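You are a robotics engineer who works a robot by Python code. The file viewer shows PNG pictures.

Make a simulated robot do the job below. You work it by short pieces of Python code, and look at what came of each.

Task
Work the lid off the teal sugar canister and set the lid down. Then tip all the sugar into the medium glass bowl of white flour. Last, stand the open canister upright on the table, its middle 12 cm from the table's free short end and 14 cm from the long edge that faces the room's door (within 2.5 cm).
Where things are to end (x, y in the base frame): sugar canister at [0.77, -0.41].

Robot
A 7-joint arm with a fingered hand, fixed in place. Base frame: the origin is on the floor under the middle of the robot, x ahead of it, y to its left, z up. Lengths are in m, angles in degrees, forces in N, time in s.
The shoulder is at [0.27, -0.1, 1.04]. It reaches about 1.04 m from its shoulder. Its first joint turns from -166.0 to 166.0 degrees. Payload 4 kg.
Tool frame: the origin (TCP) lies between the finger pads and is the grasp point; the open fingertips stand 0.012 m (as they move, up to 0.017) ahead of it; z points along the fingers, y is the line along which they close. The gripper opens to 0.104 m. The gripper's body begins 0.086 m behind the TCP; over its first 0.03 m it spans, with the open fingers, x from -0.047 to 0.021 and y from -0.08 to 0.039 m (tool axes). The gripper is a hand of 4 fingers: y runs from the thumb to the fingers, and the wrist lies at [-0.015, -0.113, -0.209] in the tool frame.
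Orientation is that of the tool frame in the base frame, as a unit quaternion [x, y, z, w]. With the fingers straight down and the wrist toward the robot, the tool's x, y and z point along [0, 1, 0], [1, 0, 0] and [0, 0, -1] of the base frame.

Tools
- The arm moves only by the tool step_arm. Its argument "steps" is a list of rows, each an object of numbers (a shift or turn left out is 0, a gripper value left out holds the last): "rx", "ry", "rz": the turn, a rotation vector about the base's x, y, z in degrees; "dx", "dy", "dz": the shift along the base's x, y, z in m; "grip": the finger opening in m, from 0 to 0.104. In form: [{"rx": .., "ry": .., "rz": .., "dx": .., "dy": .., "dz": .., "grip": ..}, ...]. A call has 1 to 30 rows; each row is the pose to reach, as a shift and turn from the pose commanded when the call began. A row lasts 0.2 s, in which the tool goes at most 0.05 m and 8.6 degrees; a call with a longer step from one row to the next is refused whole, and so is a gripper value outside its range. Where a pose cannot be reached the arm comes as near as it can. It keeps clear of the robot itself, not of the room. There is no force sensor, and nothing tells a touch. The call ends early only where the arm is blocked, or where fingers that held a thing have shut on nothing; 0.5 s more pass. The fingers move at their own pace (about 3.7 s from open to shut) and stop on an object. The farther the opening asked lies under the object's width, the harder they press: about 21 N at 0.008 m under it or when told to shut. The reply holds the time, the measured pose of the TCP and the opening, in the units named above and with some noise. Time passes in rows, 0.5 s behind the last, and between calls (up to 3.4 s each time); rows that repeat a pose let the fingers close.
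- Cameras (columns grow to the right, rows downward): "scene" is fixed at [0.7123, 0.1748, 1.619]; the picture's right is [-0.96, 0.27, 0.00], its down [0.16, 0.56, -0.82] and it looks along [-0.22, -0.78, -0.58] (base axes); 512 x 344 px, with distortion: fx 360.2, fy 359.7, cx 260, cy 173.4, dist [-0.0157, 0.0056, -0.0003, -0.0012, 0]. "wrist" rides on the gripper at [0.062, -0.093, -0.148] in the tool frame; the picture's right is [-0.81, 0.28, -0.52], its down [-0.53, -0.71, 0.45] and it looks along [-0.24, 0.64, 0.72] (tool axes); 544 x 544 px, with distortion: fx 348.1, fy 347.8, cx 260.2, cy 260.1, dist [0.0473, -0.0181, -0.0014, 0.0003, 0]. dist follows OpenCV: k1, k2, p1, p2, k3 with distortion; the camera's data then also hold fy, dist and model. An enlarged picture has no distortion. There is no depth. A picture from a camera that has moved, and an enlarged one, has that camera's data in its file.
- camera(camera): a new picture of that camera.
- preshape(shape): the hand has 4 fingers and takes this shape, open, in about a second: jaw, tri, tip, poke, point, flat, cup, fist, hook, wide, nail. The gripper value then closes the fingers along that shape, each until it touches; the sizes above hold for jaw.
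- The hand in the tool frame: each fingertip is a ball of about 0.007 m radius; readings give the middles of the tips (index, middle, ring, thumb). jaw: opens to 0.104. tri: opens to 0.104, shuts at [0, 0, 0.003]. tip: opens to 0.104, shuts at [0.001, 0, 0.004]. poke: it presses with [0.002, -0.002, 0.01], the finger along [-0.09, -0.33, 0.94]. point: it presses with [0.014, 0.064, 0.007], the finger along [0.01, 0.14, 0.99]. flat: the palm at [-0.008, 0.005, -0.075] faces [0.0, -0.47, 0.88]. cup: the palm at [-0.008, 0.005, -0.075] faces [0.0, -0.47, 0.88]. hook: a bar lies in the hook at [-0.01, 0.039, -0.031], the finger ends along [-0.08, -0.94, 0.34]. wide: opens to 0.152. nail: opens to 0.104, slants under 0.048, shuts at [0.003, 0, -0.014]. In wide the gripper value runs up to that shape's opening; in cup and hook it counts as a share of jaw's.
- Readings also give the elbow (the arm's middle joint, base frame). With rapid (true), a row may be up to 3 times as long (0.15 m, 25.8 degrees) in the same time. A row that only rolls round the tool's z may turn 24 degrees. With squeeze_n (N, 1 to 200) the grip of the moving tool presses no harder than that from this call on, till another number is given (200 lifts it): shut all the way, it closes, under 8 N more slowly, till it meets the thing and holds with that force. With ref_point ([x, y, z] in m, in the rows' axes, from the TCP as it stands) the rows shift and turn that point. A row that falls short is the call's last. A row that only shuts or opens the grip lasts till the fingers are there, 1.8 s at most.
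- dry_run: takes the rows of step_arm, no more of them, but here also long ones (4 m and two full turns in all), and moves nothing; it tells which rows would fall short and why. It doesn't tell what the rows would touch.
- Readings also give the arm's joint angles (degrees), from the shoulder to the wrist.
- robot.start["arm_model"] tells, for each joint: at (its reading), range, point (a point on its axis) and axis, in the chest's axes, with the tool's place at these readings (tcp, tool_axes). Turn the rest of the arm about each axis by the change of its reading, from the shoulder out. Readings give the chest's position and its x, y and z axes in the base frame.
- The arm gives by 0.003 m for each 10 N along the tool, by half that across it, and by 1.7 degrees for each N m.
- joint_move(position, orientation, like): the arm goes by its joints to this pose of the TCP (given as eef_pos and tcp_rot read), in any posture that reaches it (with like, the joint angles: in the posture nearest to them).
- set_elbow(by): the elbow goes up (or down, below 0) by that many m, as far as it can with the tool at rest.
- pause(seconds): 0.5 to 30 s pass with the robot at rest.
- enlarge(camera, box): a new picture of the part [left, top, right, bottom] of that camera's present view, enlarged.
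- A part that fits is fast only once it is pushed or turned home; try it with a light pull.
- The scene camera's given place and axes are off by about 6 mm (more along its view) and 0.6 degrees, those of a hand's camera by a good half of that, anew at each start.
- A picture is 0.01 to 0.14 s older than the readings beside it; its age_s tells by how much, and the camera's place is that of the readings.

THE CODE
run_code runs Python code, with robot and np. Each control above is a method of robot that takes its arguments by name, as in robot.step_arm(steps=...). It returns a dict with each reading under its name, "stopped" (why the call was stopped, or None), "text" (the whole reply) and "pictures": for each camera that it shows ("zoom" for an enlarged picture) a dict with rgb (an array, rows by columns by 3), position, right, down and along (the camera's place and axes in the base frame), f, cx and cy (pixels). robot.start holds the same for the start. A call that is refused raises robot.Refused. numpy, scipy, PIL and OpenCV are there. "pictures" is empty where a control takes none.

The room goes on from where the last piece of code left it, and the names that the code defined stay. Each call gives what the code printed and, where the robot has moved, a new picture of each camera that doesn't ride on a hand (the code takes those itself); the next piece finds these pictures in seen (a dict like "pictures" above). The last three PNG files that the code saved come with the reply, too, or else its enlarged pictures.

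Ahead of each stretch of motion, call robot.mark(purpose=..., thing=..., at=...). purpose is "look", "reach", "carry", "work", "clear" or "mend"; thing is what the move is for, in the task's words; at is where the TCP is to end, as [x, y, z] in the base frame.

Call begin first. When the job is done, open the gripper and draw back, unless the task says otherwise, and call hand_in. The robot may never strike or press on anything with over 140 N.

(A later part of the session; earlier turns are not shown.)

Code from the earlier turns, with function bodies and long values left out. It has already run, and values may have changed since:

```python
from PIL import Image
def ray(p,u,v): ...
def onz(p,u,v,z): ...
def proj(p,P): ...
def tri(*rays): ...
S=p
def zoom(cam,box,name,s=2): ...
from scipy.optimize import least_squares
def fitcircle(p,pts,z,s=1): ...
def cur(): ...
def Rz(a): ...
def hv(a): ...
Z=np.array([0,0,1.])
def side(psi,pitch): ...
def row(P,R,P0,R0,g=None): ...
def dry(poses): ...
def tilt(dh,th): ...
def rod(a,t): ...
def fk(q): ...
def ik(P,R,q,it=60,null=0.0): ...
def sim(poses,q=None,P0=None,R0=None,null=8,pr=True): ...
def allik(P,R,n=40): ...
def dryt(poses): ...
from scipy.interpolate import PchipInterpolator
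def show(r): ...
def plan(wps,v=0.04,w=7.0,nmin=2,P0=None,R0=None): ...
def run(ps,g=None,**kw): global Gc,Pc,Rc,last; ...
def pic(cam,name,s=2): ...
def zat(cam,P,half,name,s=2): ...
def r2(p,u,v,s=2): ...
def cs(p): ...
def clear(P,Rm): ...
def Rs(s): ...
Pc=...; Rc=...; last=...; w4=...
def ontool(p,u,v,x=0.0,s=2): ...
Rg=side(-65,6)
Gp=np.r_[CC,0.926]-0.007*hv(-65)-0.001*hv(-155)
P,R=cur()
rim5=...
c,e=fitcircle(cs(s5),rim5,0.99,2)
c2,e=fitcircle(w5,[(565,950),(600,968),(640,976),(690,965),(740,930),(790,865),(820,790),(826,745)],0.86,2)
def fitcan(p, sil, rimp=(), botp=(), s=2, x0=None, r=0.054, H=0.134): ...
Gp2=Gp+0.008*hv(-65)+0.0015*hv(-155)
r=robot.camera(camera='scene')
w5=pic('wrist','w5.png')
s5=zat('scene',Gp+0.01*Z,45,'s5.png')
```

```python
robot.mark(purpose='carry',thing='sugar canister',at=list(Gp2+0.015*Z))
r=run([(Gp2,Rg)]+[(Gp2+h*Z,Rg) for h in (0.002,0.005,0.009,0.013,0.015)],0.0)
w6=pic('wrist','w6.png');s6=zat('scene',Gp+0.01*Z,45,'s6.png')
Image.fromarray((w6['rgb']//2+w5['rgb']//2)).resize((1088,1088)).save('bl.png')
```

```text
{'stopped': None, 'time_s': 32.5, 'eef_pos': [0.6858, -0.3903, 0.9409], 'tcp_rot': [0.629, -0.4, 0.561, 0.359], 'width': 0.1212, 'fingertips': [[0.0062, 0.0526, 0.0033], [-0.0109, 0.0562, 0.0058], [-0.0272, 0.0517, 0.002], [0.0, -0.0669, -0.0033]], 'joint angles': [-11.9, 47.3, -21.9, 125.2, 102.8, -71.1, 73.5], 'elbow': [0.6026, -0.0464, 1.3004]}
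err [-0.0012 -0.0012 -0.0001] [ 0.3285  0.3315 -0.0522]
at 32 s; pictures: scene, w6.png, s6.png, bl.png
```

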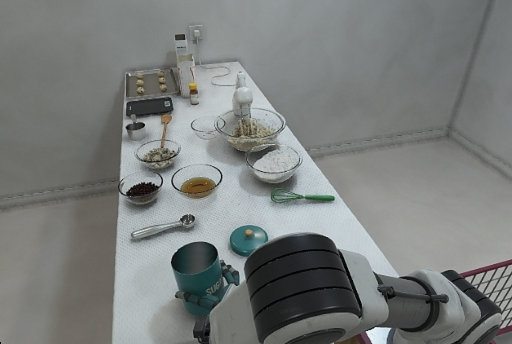

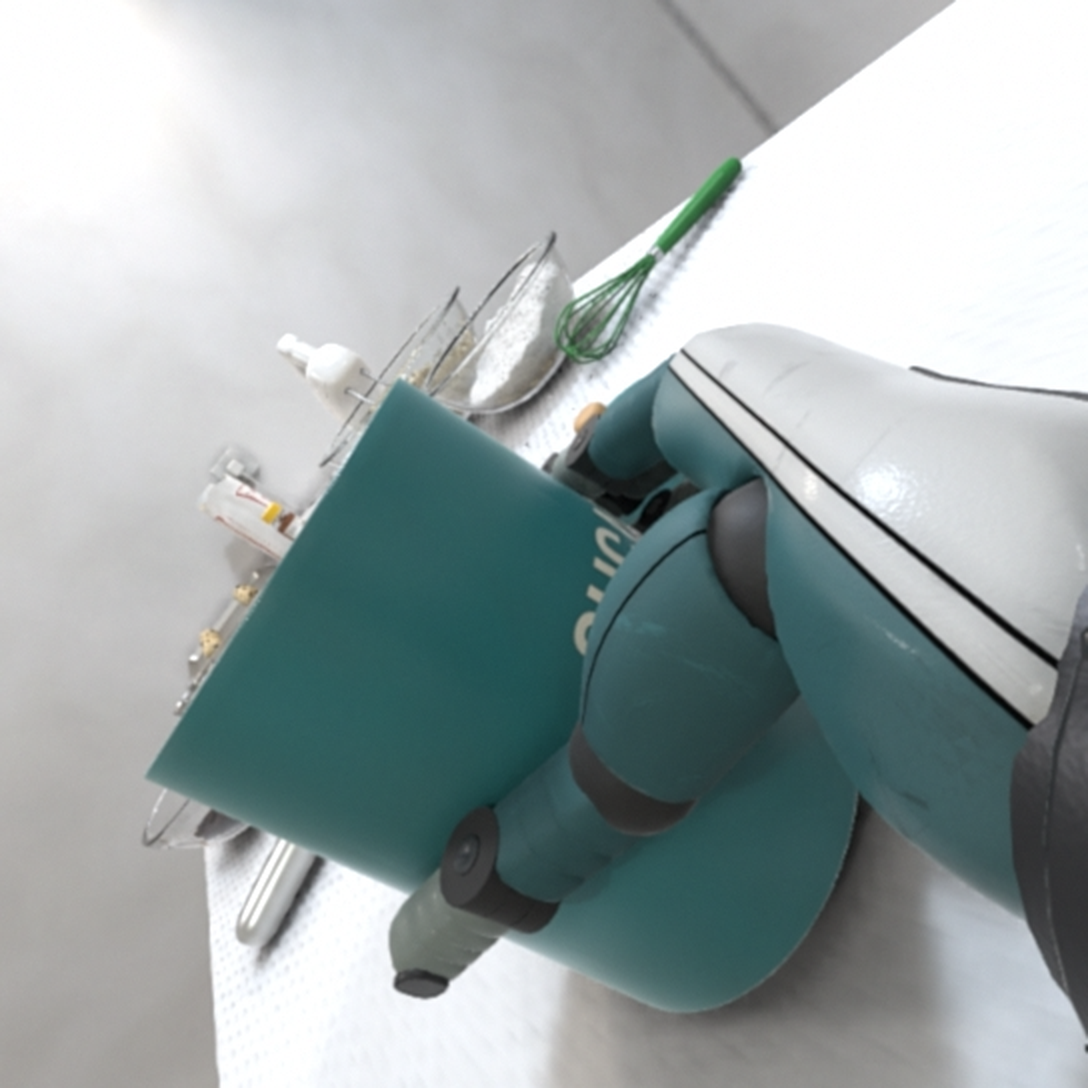

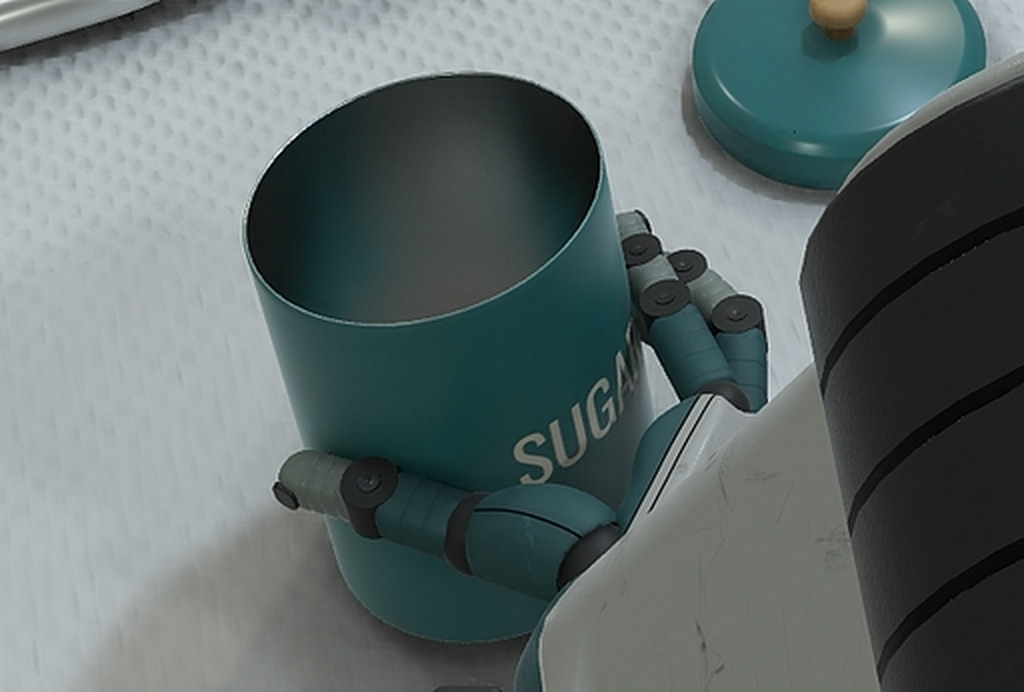

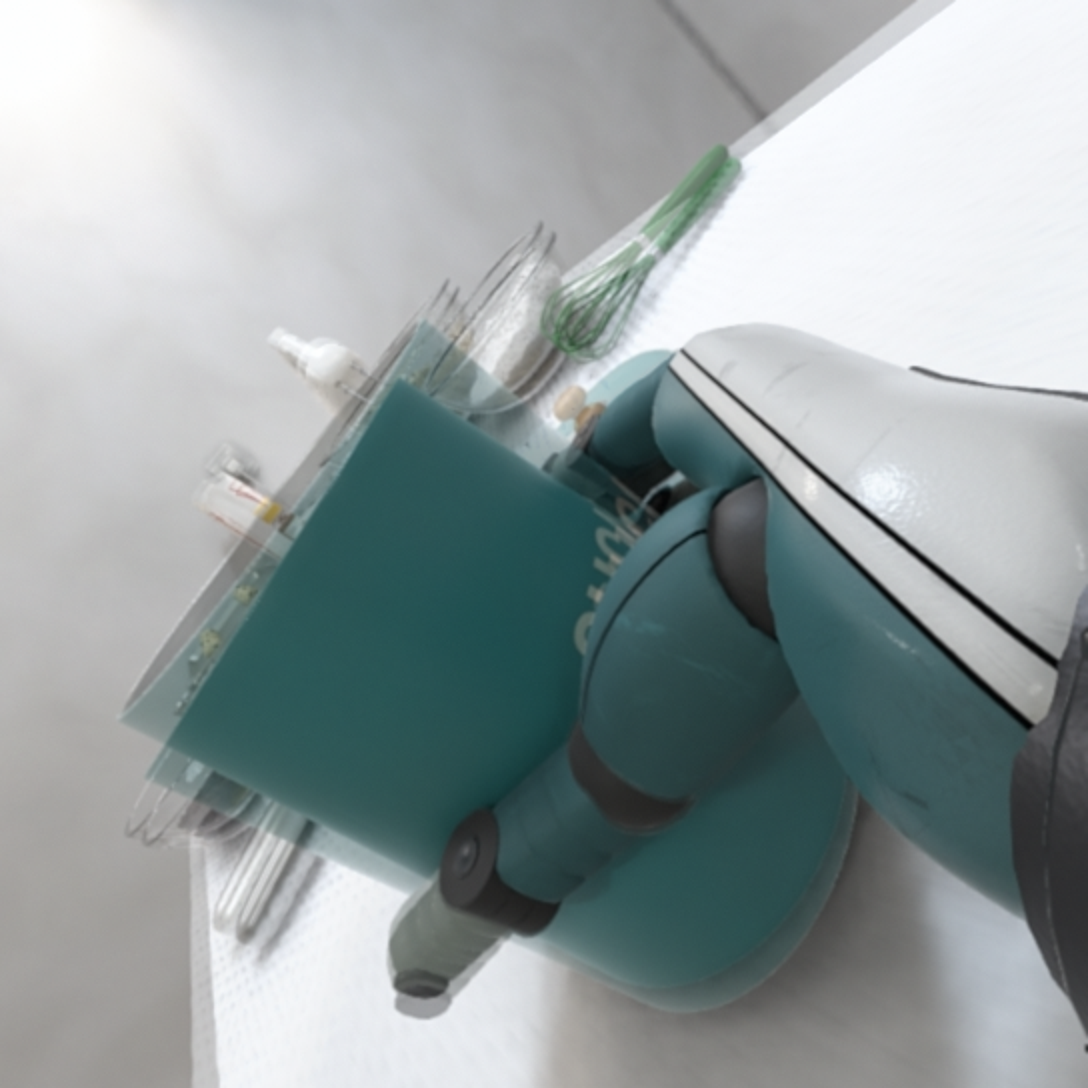

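```python
P,R=cur()
rim6=[(243,235),(265,168),(340,102),(455,70),(540,85),(592,125),(605,172),(570,243),(490,300),(370,326),(290,305),(255,272)]
c,a,e=fitcan([cs(s6),w6],[[(275,365),(300,440),(617,240)],[(150,778),(400,890),(600,978),(410,384),(570,492)]],[rim6,[(147,776),(401,379),(280,565)]],[[(345,585),(390,625),(460,642),(530,630)],[(690,1012),(770,975),(835,880),(858,810)]],x0=[0.69,-0.4,1.0,0,0,1])
print(c,a,e,np.degrees(np.arccos(a[2])));b=c-0.134*a;print('bottom',b,'lowest',b[2]-0.054*np.hypot(a[0],a[1]))
ct,at=R.inv().apply(c-P),R.inv().apply(a);print('axis at x=0',ct-at*ct[0]/at[0],at)
T=lambda X:R.inv().apply(X-P)
X,e=tri(r2(cs(s6),368,483),r2(w6,465,853));print('IP cap',T(X),e)
X,e=tri(r2(cs(s6),305,478),r2(w6,425,945));print('tip',T(X),e)
X,e=tri(r2(cs(s6),470,532),r2(w6,635,772));print('MCP',T(X),e)
for uv in ((455,889),(465,853),(451,826),(467,770)): print(uv,ontool(w6,*uv,x=0.008),ontool(w6,*uv,x=0.010))
for uv in ((640,247),(667,298)): print('index',ontool(cs(s6),*uv,x=0.015))
```

```text
[ 0.6998 -0.3998  1.    ] [ 0.0677 -0.0947  0.9932] 0.0021165597979481664 6.681907605232239
bottom [ 0.6907 -0.3871  0.8669] lowest 0.8605836332091198
axis at x=0 [ 0.     -0.0074  0.0077] [ 0.9998 -0.0186  0.0023]
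IP cap [ 0.0105 -0.0614 -0.0333] [np.float64(0.0005771364337710619), np.float64(0.0005771364337711047)]
tip [ 0.003  -0.0718 -0.0119] [np.float64(0.0002795039301750842), np.float64(0.0002795039301751324)]
MCP [-0.0031 -0.0452 -0.0577] [np.float64(0.0001234999868411097), np.float64(0.00012349998684097466)]
(455, 889) [ 0.008  -0.0651 -0.0283] [ 0.01   -0.0662 -0.0328]
(465, 853) [ 0.008  -0.0591 -0.0277] [ 0.01   -0.0605 -0.0323]
(451, 826) [ 0.008  -0.053  -0.0175] [ 0.01   -0.0545 -0.0224]
(467, 770) [ 0.008  -0.0413 -0.0159] [ 0.01   -0.0433 -0.0209]
index [ 0.015   0.0465 -0.0165]
index [ 0.015   0.04   -0.0399]
at 32 s; pictures: none, as the robot has not moved
```

```python
robot.mark(purpose='carry',thing='sugar canister',at=list(Gp2+0.025*Z))
r=run([(Gp2+h*Z,Rg) for h in (0.018,0.022,0.025)])
w7=pic('wrist','w7.png');s7=zat('scene',Gp+0.01*Z,45,'s7.png')
def blend(a,b): Image.fromarray((a['rgb']//2+b['rgb']//2)).resize((1088,1088),Image.LANCZOS).save('bl.png')
blend(w6,w7)
```

```text
{'stopped': None, 'time_s': 33.5, 'eef_pos': [0.6879, -0.3903, 0.9507], 'tcp_rot': [0.629, -0.399, 0.562, 0.36], 'width': 0.1208, 'fingertips': [[0.0065, 0.0519, 0.0051], [-0.0109, 0.0562, 0.0058], [-0.0272, 0.0517, 0.002], [0.0, -0.0661, -0.0024]], 'joint angles': [-12.1, 45.9, -22.3, 125.5, 102.6, -71.4, 72.5], 'elbow': [0.5952, -0.0448, 1.3106]}
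err [ 0.0009 -0.0012 -0.0003] [ 0.1461  0.3465 -0.0038]
at 33 s; pictures: scene, w7.png, s7.png, bl.png
```

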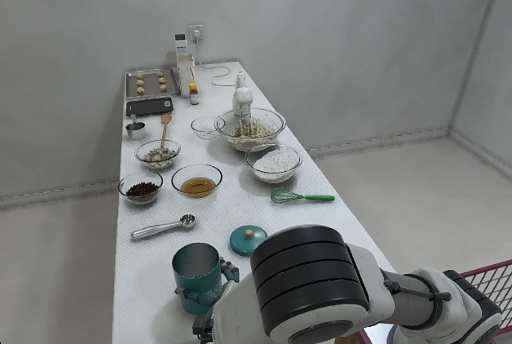

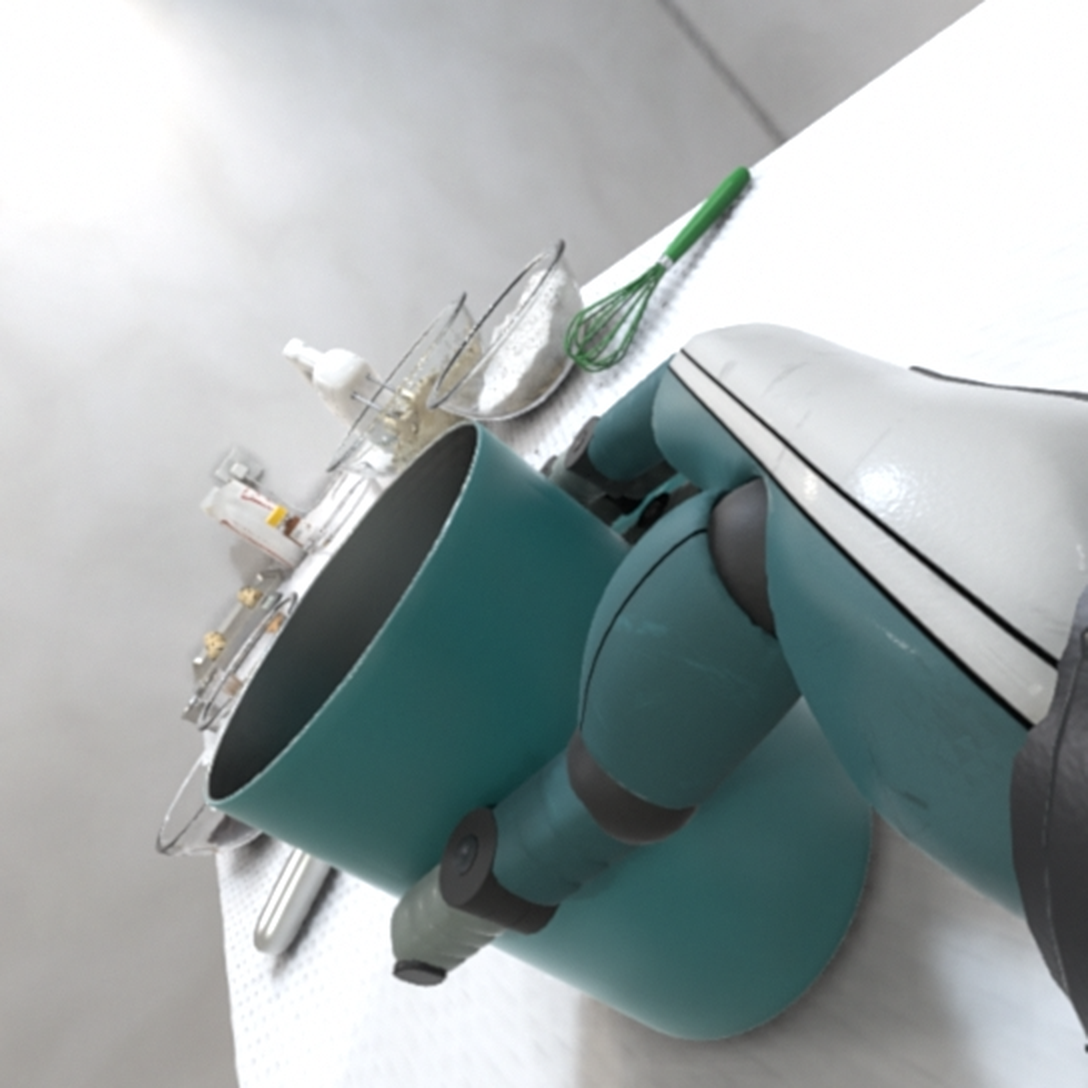

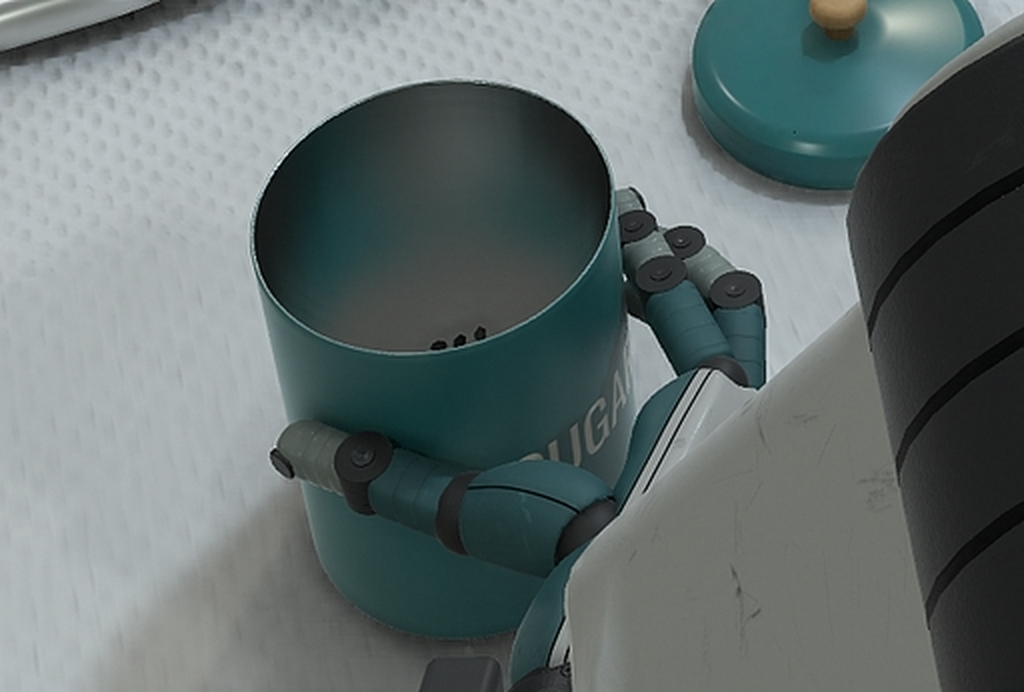

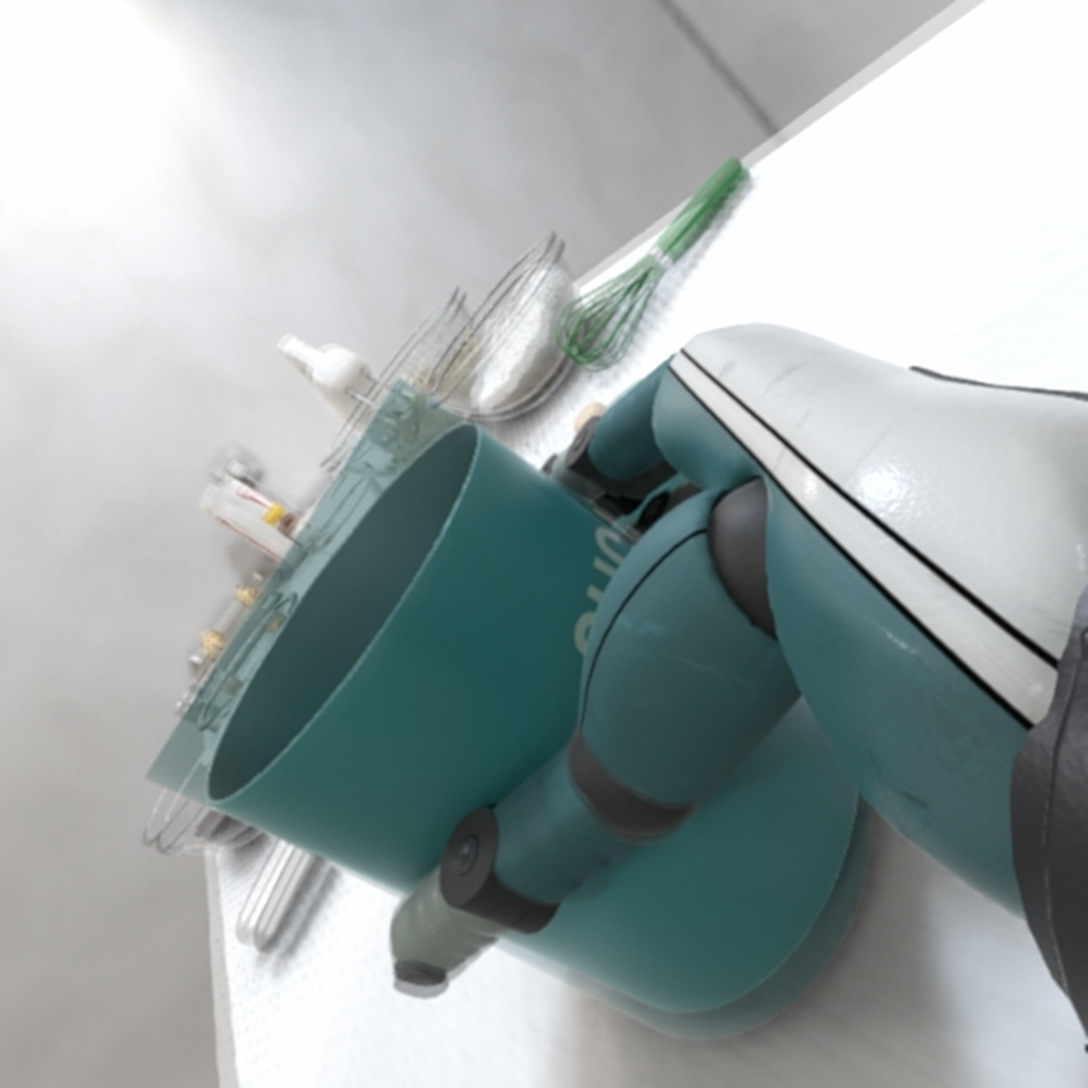

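```python
rim7=[(251,235),(275,165),(350,102),(455,79),(540,95),(595,138),(615,200),(590,268),(510,330),(410,354),(325,338),(270,295)]
c,e=fitcircle(cs(s7),rim7,0.99,2);print(c,e)
CC=c[:2]+[0,-0.001]
Rg=side(-65,0)
Gp3=np.r_[CC,0.93]+0.002*hv(-65)-0.012*hv(-155);print(Gp3,Pc)
robot.mark(purpose='mend',thing='sugar canister',at=list(Gp3))
ps=[(Pc,Rc)]+plan([(Gp3,Rg)],v=0.01,w=3)
r=run(ps,0.152)
w8=pic('wrist','w8.png');s8=zat('scene',Gp+0.01*Z,45,'s8.png')
```

```text
[ 0.6977 -0.4002  0.0537] 0.0006440810033800995
[ 0.7094 -0.3979  0.93  ] [ 0.687  -0.3891  0.951 ]
{'stopped': None, 'time_s': 36.9, 'eef_pos': [0.7101, -0.3982, 0.9307], 'tcp_rot': [0.598, -0.38, 0.594, 0.38], 'width': 0.1517, 'fingertips': [[0.0062, 0.0826, -0.0137], [-0.0115, 0.0831, -0.013], [-0.0276, 0.0843, -0.0176], [0.0003, -0.0836, -0.0148]], 'joint angles': [-11.8, 53.2, -23.1, 119.8, 102.9, -73.7, 77.2], 'elbow': [0.6274, -0.0428, 1.2646]}
err [ 0.0007 -0.0003  0.0007] [ 0.1742  0.2735 -0.0419]
at 37 s; pictures: scene, w8.png, s8.png
```

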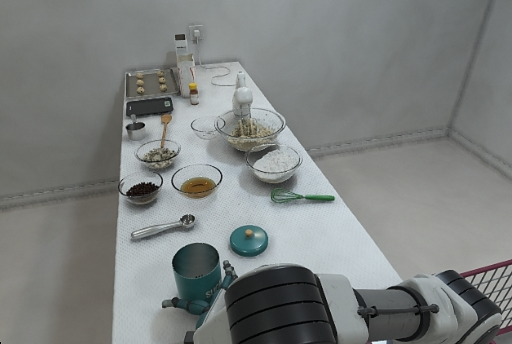

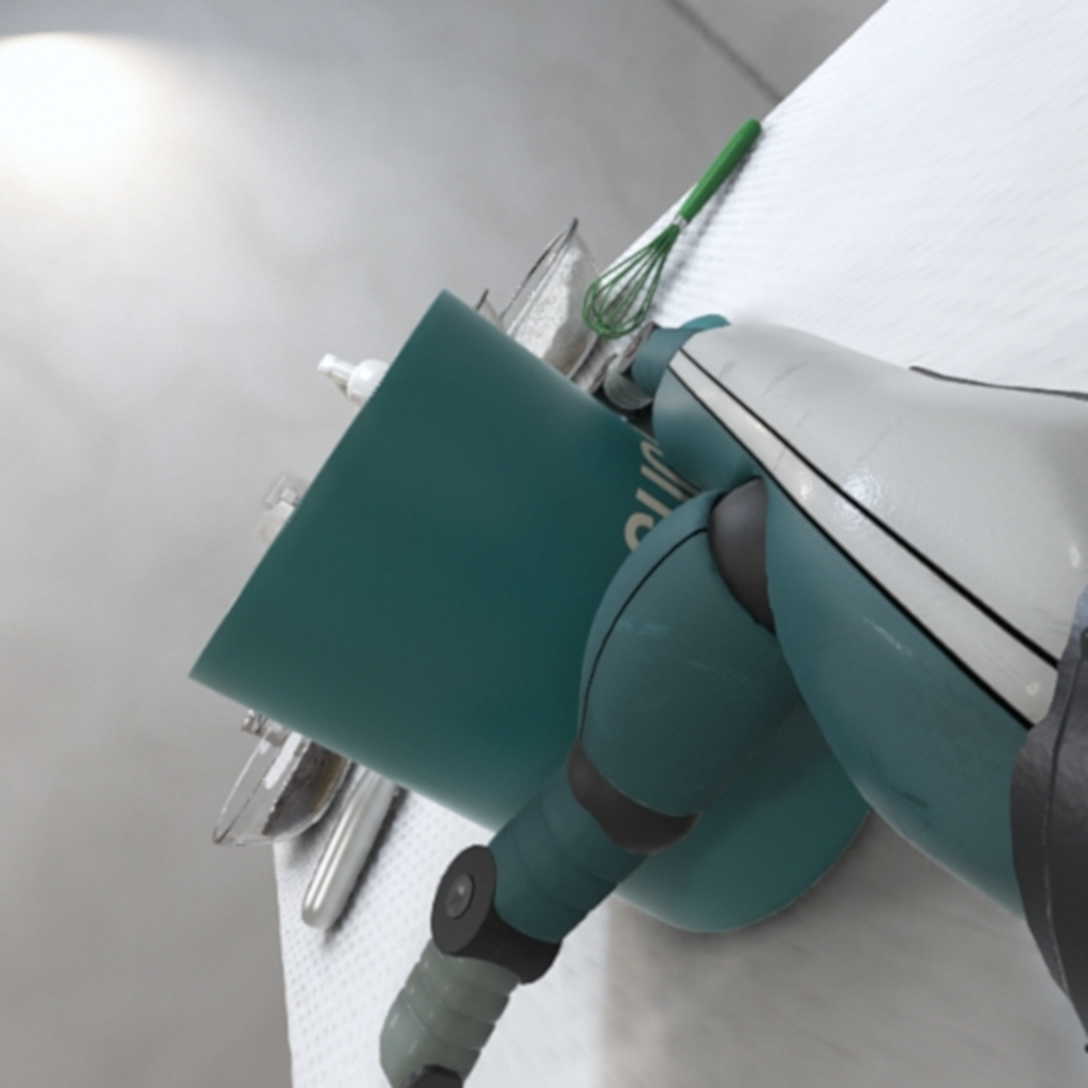

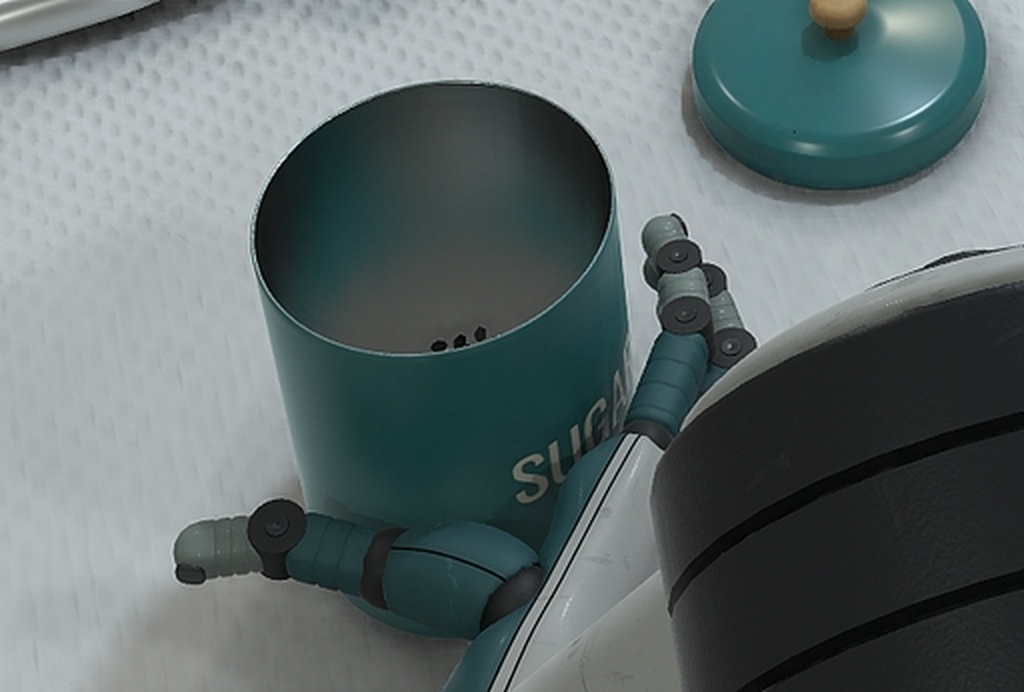

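```python
P,R=cur();T=lambda X:R.inv().apply(X-P)
c,a,e=fitcan([cs(s8),w8],[[(275,360),(305,500),(625,300)],[(200,683),(490,830),(640,905),(455,296),(600,402)]],[rim7,[(191,676),(445,290),(315,480)]],[[(380,622),(440,637)],[(700,932),(770,915),(830,868),(866,815)]],x0=[0.69,-0.4,1.0,0,0,1])
print(c,a,e,T(c))
print('tip',T(tri(r2(cs(s8),200,548),r2(w8,418,1040))[0]))
ct=T(c)
for uv in [(400,528),(430,523),(470,521),(510,532),(558,505),(563,485),(577,462),(600,442),(640,385),(657,340),(657,290),(643,240)]:
    o,d=r2(cs(s8),*uv);q=ontool(cs(s8),*uv,x=0.008);print(uv,q,(np.hypot(q[1]-ct[1],q[2]-ct[2])-0.054).round(4))
```

```text
[ 0.6979 -0.3968  0.9949] [ 0.0116 -0.003   0.9999] 0.0021646670279410014 [ 0.0641  0.0107 -0.0067]
tip [ 0.0037 -0.0847 -0.022 ]
(400, 528) [ 0.008  -0.0396 -0.0572] 0.0172
(430, 523) [ 0.008  -0.0321 -0.0615] 0.0155
(470, 521) [ 0.008  -0.023  -0.0685] 0.0164
(510, 532) [ 0.008  -0.0163 -0.0792] 0.0233
(558, 505) [ 0.008  -0.0006 -0.0807] 0.0209
(563, 485) [ 0.008   0.0044 -0.0761] 0.0156
(577, 462) [ 0.008   0.012  -0.0722] 0.0115
(600, 442) [ 0.008   0.0212 -0.0709] 0.011
(640, 385) [ 0.008   0.0423 -0.0619] 0.0096
(657, 340) [ 0.008   0.0562 -0.0517] 0.0099
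(657, 290) [ 0.008   0.0676 -0.036 ] 0.01
(643, 240) [ 0.008   0.0761 -0.0167] 0.0122
at 37 s; pictures: none, as the robot has not moved
```

```python
Gp4=Gp3+0.005*hv(-65)
robot.mark(purpose='mend',thing='sugar canister',at=list(Gp4))
r=run([((Gp3+Gp4)/2,Rg),(Gp4,Rg),(Gp4,Rg)],[0.152,0.152,0.0])
w9=pic('wrist','w9.png');s9=zat('scene',Gp+0.01*Z,45,'s9.png')
```

```text
{'stopped': None, 'time_s': 40.4, 'eef_pos': [0.711, -0.4025, 0.9307], 'tcp_rot': [0.598, -0.379, 0.594, 0.382], 'width': 0.1171, 'fingertips': [[0.0055, 0.0657, -0.0032], [-0.011, 0.063, 0.0006], [-0.028, 0.0642, -0.0035], [0.001, -0.0497, 0.0047]], 'joint angles': [-11.4, 53.4, -23.3, 119.3, 102.7, -73.6, 76.8], 'elbow': [0.6291, -0.0427, 1.2644]}
err [-0.0005 -0.      0.0007] [-0.0309  0.404  -0.1102]
at 40 s; pictures: scene, w9.png, s9.png
```

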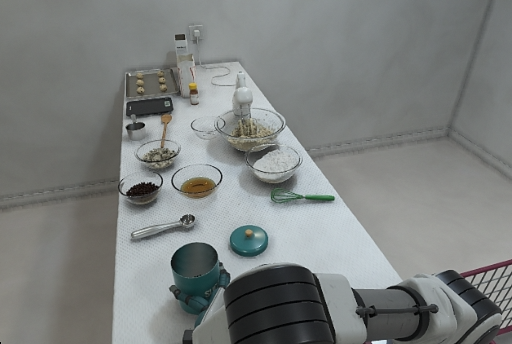

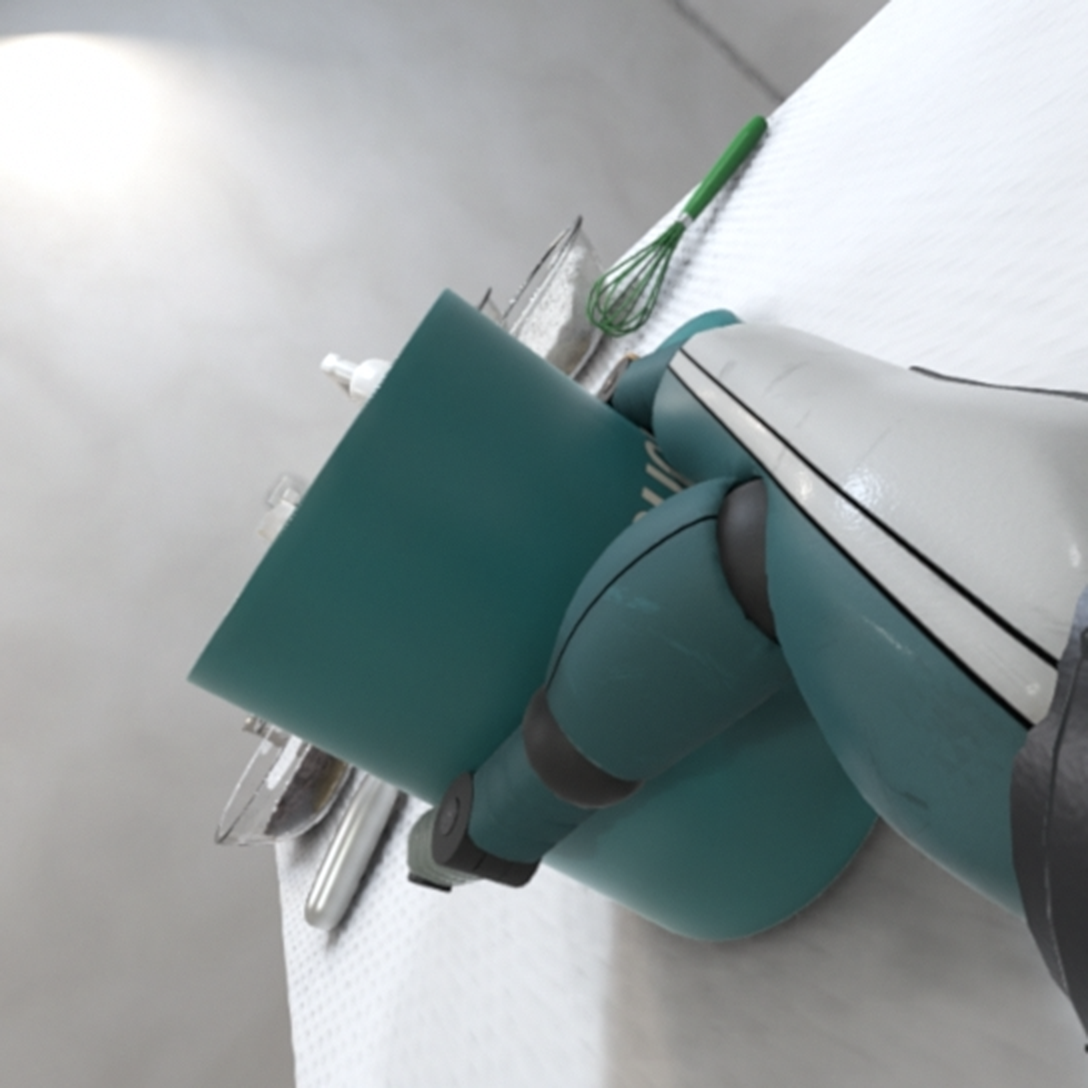

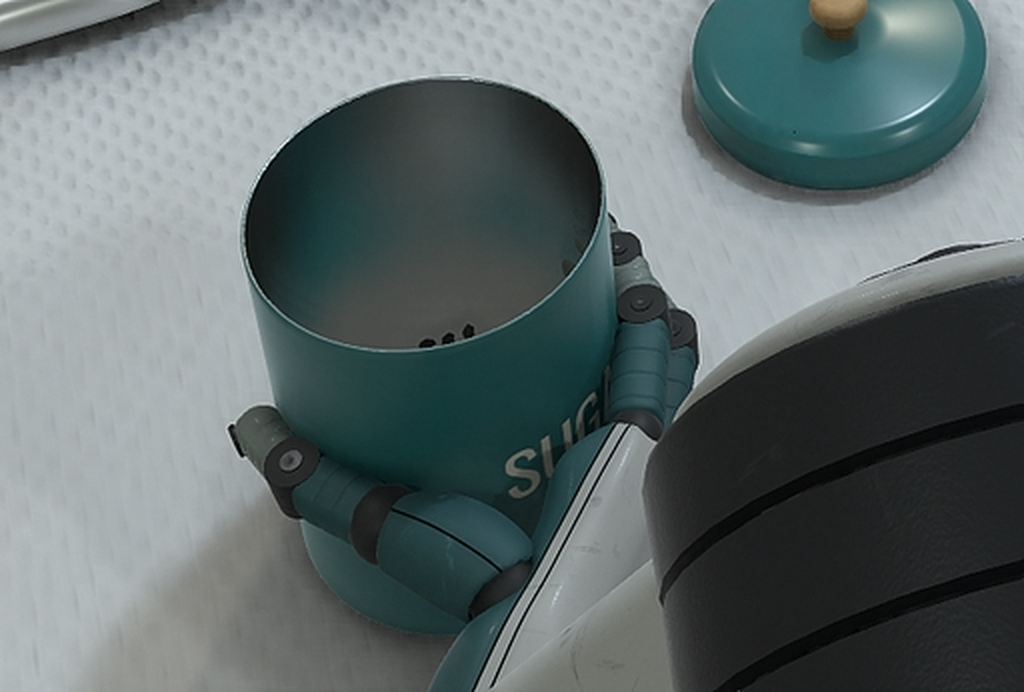

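```python
robot.mark(purpose='carry',thing='sugar canister',at=list(Gp4+0.02*Z))
r=run([(Gp4+h*Z,Rg) for h in (0.002,0.006,0.012,0.017,0.02)])
w10=pic('wrist','w10.png');s10=zat('scene',Gp+0.01*Z,45,'s10.png');blend(w9,w10)
```

```text
{'stopped': None, 'time_s': 41.9, 'eef_pos': [0.7114, -0.4041, 0.9501], 'tcp_rot': [0.597, -0.381, 0.595, 0.38], 'width': 0.1154, 'fingertips': [[0.0056, 0.0656, -0.0027], [-0.0119, 0.0638, 0.0009], [-0.028, 0.0642, -0.0035], [-0.0004, -0.0512, 0.0033]], 'joint angles': [-11.8, 50.8, -23.9, 120.1, 102.2, -73.9, 75.2], 'elbow': [0.6197, -0.0424, 1.279]}
err [-0.0001 -0.0016  0.0001] [ 0.1554  0.0931 -0.1102]
at 42 s; pictures: scene, w10.png, s10.png, bl.png
```

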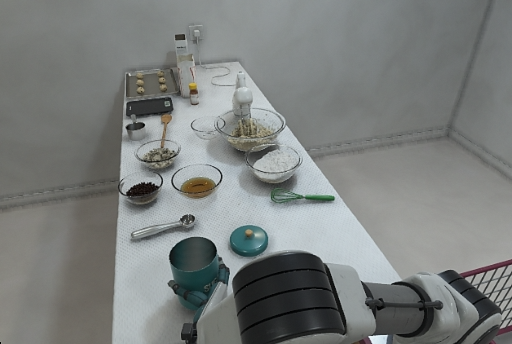

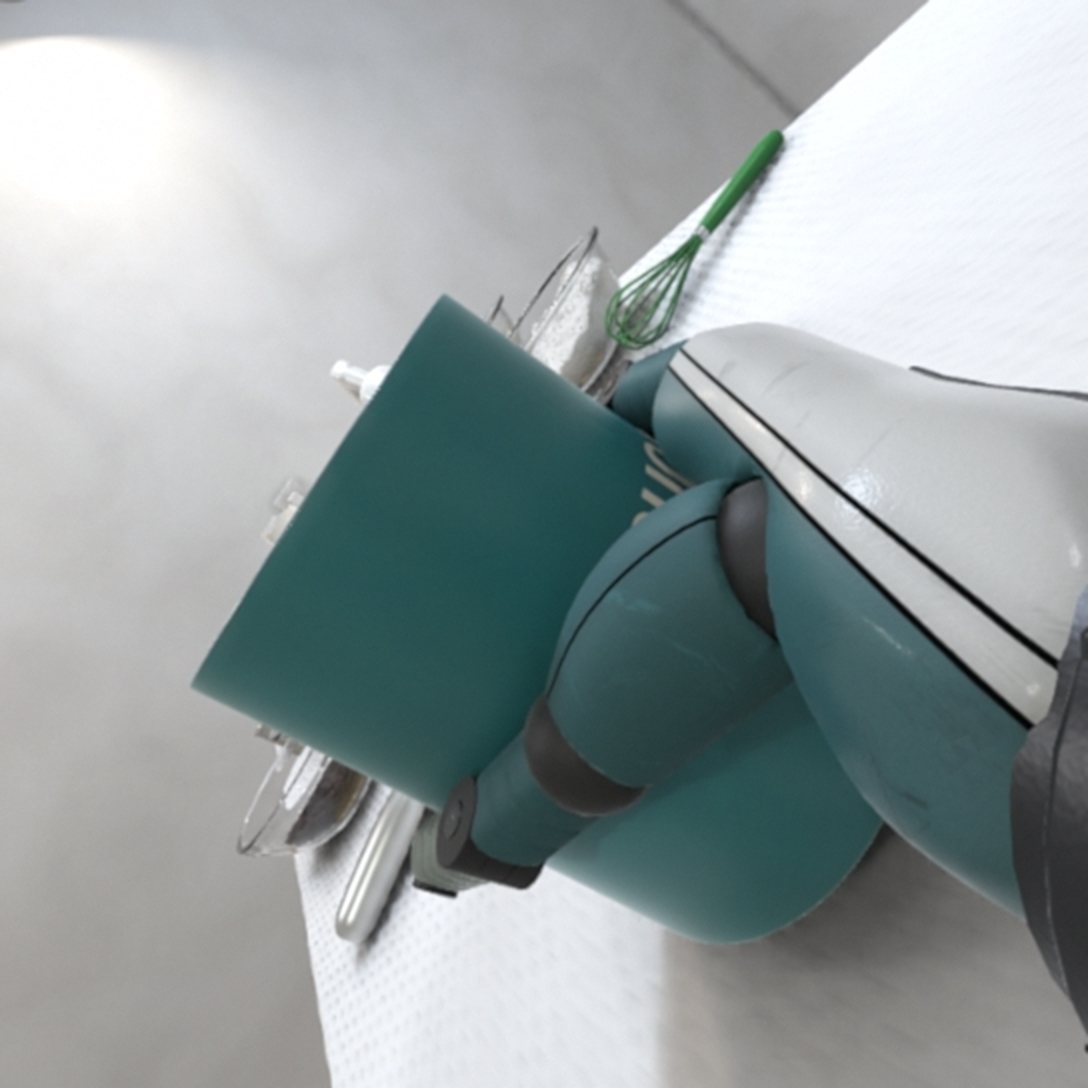

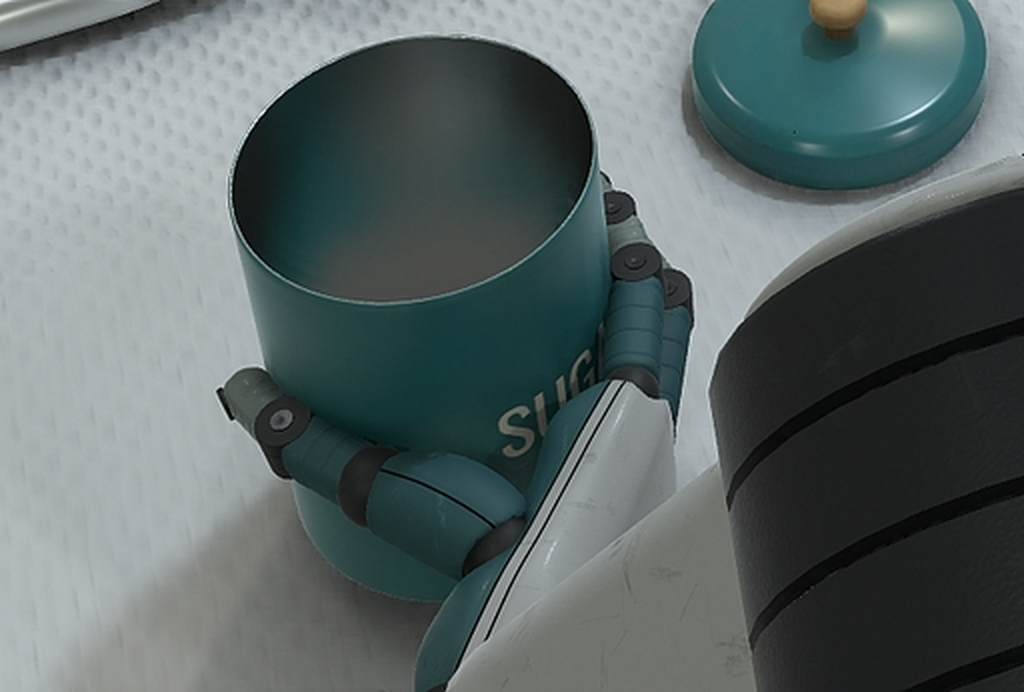

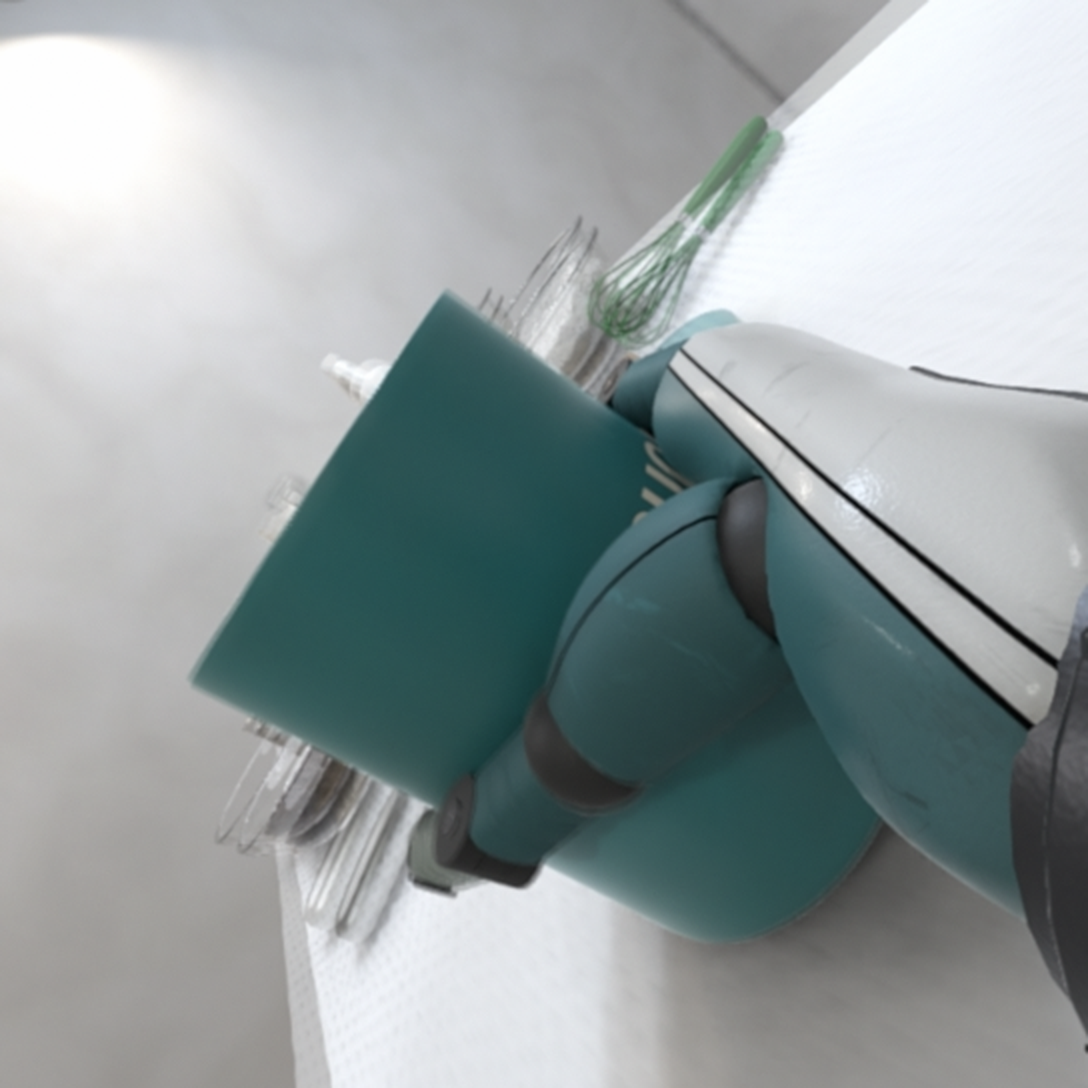

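```python
P,R=cur();T=lambda X:R.inv().apply(X-P)
rim10=[(229,192),(252,122),(330,58),(440,34),(525,50),(580,92),(598,150),(572,218),(490,282),(385,304),(300,288),(247,247)]
c,a,e=fitcan([cs(s10),w10],[[(250,300),(298,515),(603,230)],[(200,692),(420,802),(620,905),(455,301),(600,401)]],[rim10,[(191,685),(443,294),(315,487)]],[[(340,572),(400,599)],[(720,943),(790,925),(845,880),(880,828)]],x0=[0.69,-0.4,1.0,0,0,1])
print(c,a,e,T(c),R.inv().apply(a))
big=[(643,372),(665,342),(720,326),(780,324),(835,338),(857,368),(835,400),(770,421),(700,415),(660,396)]
bigw=[(326,515),(345,475),(420,392),(455,373),(470,382),(455,425),(420,465),(370,505),(338,523)]
for z in (0.96,0.97,0.98): print(z,fitcircle(cs(S),big,z,3),fitcircle(w4,bigw,z,2))
cT=np.array([0.0615,0.007,-0.005]);dT=np.array([0,-0.88,0.475]);lipT=cT+0.054*dT
B=np.array([0.375,-0.836,0.941]);psi=-45;Rb=side(psi,0);dW=Rb.apply(dT);dh=np.degrees(np.arctan2(dW[1],dW[0]))
fz=PchipInterpolator([0,45,70,90,110,130,155],[1.11,1.066,1.014,0.983,0.968,0.964,0.966])
fo=PchipInterpolator([0,45,90,120,155],[-0.02,-0.02,-0.022,-0.026,-0.022])
def pour(th):
    R=tilt(dh,th)*Rb;lip=np.r_[B[:2],fz(th)]+dW*fo(th);return lip-R.apply(lipT),R
wps=[([0.69,-0.45,1.02],side(-63,0)),([0.52,-0.68,1.06],tilt(dh,8)*side(-52,0)),pour(40)]
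fut=[pour(t) for t in (70,90,110,130,150)]
for p_,_ in fut:print(p_)
sim(wps+fut,null=0);dryt(wps+fut)
```

```text
[ 0.7012 -0.4004  1.0124] [ 0.0128 -0.0181  0.9998] 0.001909810342795933 [ 0.0623  0.0077 -0.0079] [ 0.9998 -0.0037  0.0187]
0.96 (array([ 0.394 , -1.0803,  0.1418]), np.float64(0.004261038270119227)) (array([ 0.3815, -1.0944,  0.1478]), np.float64(0.010986590658674328))
0.97 (array([ 0.3986, -1.0614,  0.1397]), np.float64(0.004197231173195842)) (array([ 0.394 , -1.0551,  0.1416]), np.float64(0.010526900682149731))
0.98 (array([ 0.4033, -1.0426,  0.1376]), np.float64(0.004133424068827468)) (array([ 0.4066, -1.0158,  0.1354]), np.float64(0.010067210691620948))
[ 0.2852 -0.864   1.0357]
[ 0.2953 -0.8609  1.0285]
[ 0.3108 -0.8563  1.0318]
[ 0.3335 -0.8495  1.0384]
[ 0.3614 -0.8412  1.041 ]
[-10.  42. -29. 125.  93. -71.  73.] err 0.000 elb [ 0.58 -0.07  1.33] wr [ 0.7  -0.21  1.01]
[ 21.  40. -46. 132.  31. -63.  97.] err 0.000 elb [ 0.54 -0.23  1.35] wr [ 0.48 -0.45  1.04]
[ 56.  58. -58. 107.  -8. -73. 100.] err 0.000 elb [ 0.45 -0.43  1.25] wr [ 0.21 -0.64  1.04]
[ 53.  67. -67. 107.  -3. -80.  80.] err 0.000 elb [ 0.48 -0.44  1.19] wr [ 0.2  -0.64  1.03]
[ 49.  73. -73. 107.   0. -82.  67.] err 0.000 elb [ 0.51 -0.44  1.15] wr [ 0.21 -0.64  1.03]
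[ 45.  79. -80. 109.   2. -84.  55.] err 0.000 elb [ 0.53 -0.42  1.12] wr [ 0.23 -0.63  1.04]
[ 41.  84. -86. 110.   3. -84.  44.] err 0.000 elb [ 0.56 -0.41  1.08] wr [ 0.25 -0.62  1.05]
[ 37.  91. -93. 112.   4. -83.  32.] err 0.000 elb [ 0.59 -0.39  1.03] wr [ 0.29 -0.62  1.05]
every row is in reach
at 42 s; pictures: scene
```

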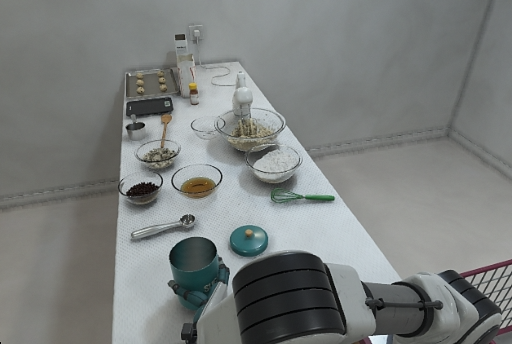

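```python
psi=-50;Rb=side(psi,0);dW=Rb.apply(dT);dh=np.degrees(np.arctan2(dW[1],dW[0]))
wps=[([0.69,-0.45,1.02],side(-63,0)),([0.52,-0.68,1.062],tilt(dh,8)*side(-55,0)),pour(45)]
robot.mark(purpose='carry',thing='sugar canister',at=list(wps[-1][0]))
ps=plan(wps,v=0.032,w=5);print(len(ps),wps[-1][0])
r=run(ps)
w11=pic('wrist','w11.png');s11=zat('scene',B+0.05*Z-0.03*dW,55,'s11.png');blend(w10,w11)
```

```text
23 [ 0.2815 -0.8564  1.0547]
{'stopped': None, 'time_s': 46.9, 'eef_pos': [0.281, -0.8566, 1.0538], 'tcp_rot': [0.81, -0.114, 0.375, 0.437], 'width': 0.1061, 'fingertips': [[0.0046, 0.0654, -0.0036], [-0.0112, 0.0631, 0.0016], [-0.0279, 0.0637, -0.0034], [-0.0005, -0.0518, 0.0029]], 'joint angles': [54.6, 55.7, -57.3, 110.1, -4.1, -70.9, 91.8], 'elbow': [0.4522, -0.4139, 1.2605]}
err [-0.0005 -0.0002 -0.0009] [0.0678 0.0519 0.0933]
at 48 s; pictures: scene, w11.png, s11.png, bl.png
```

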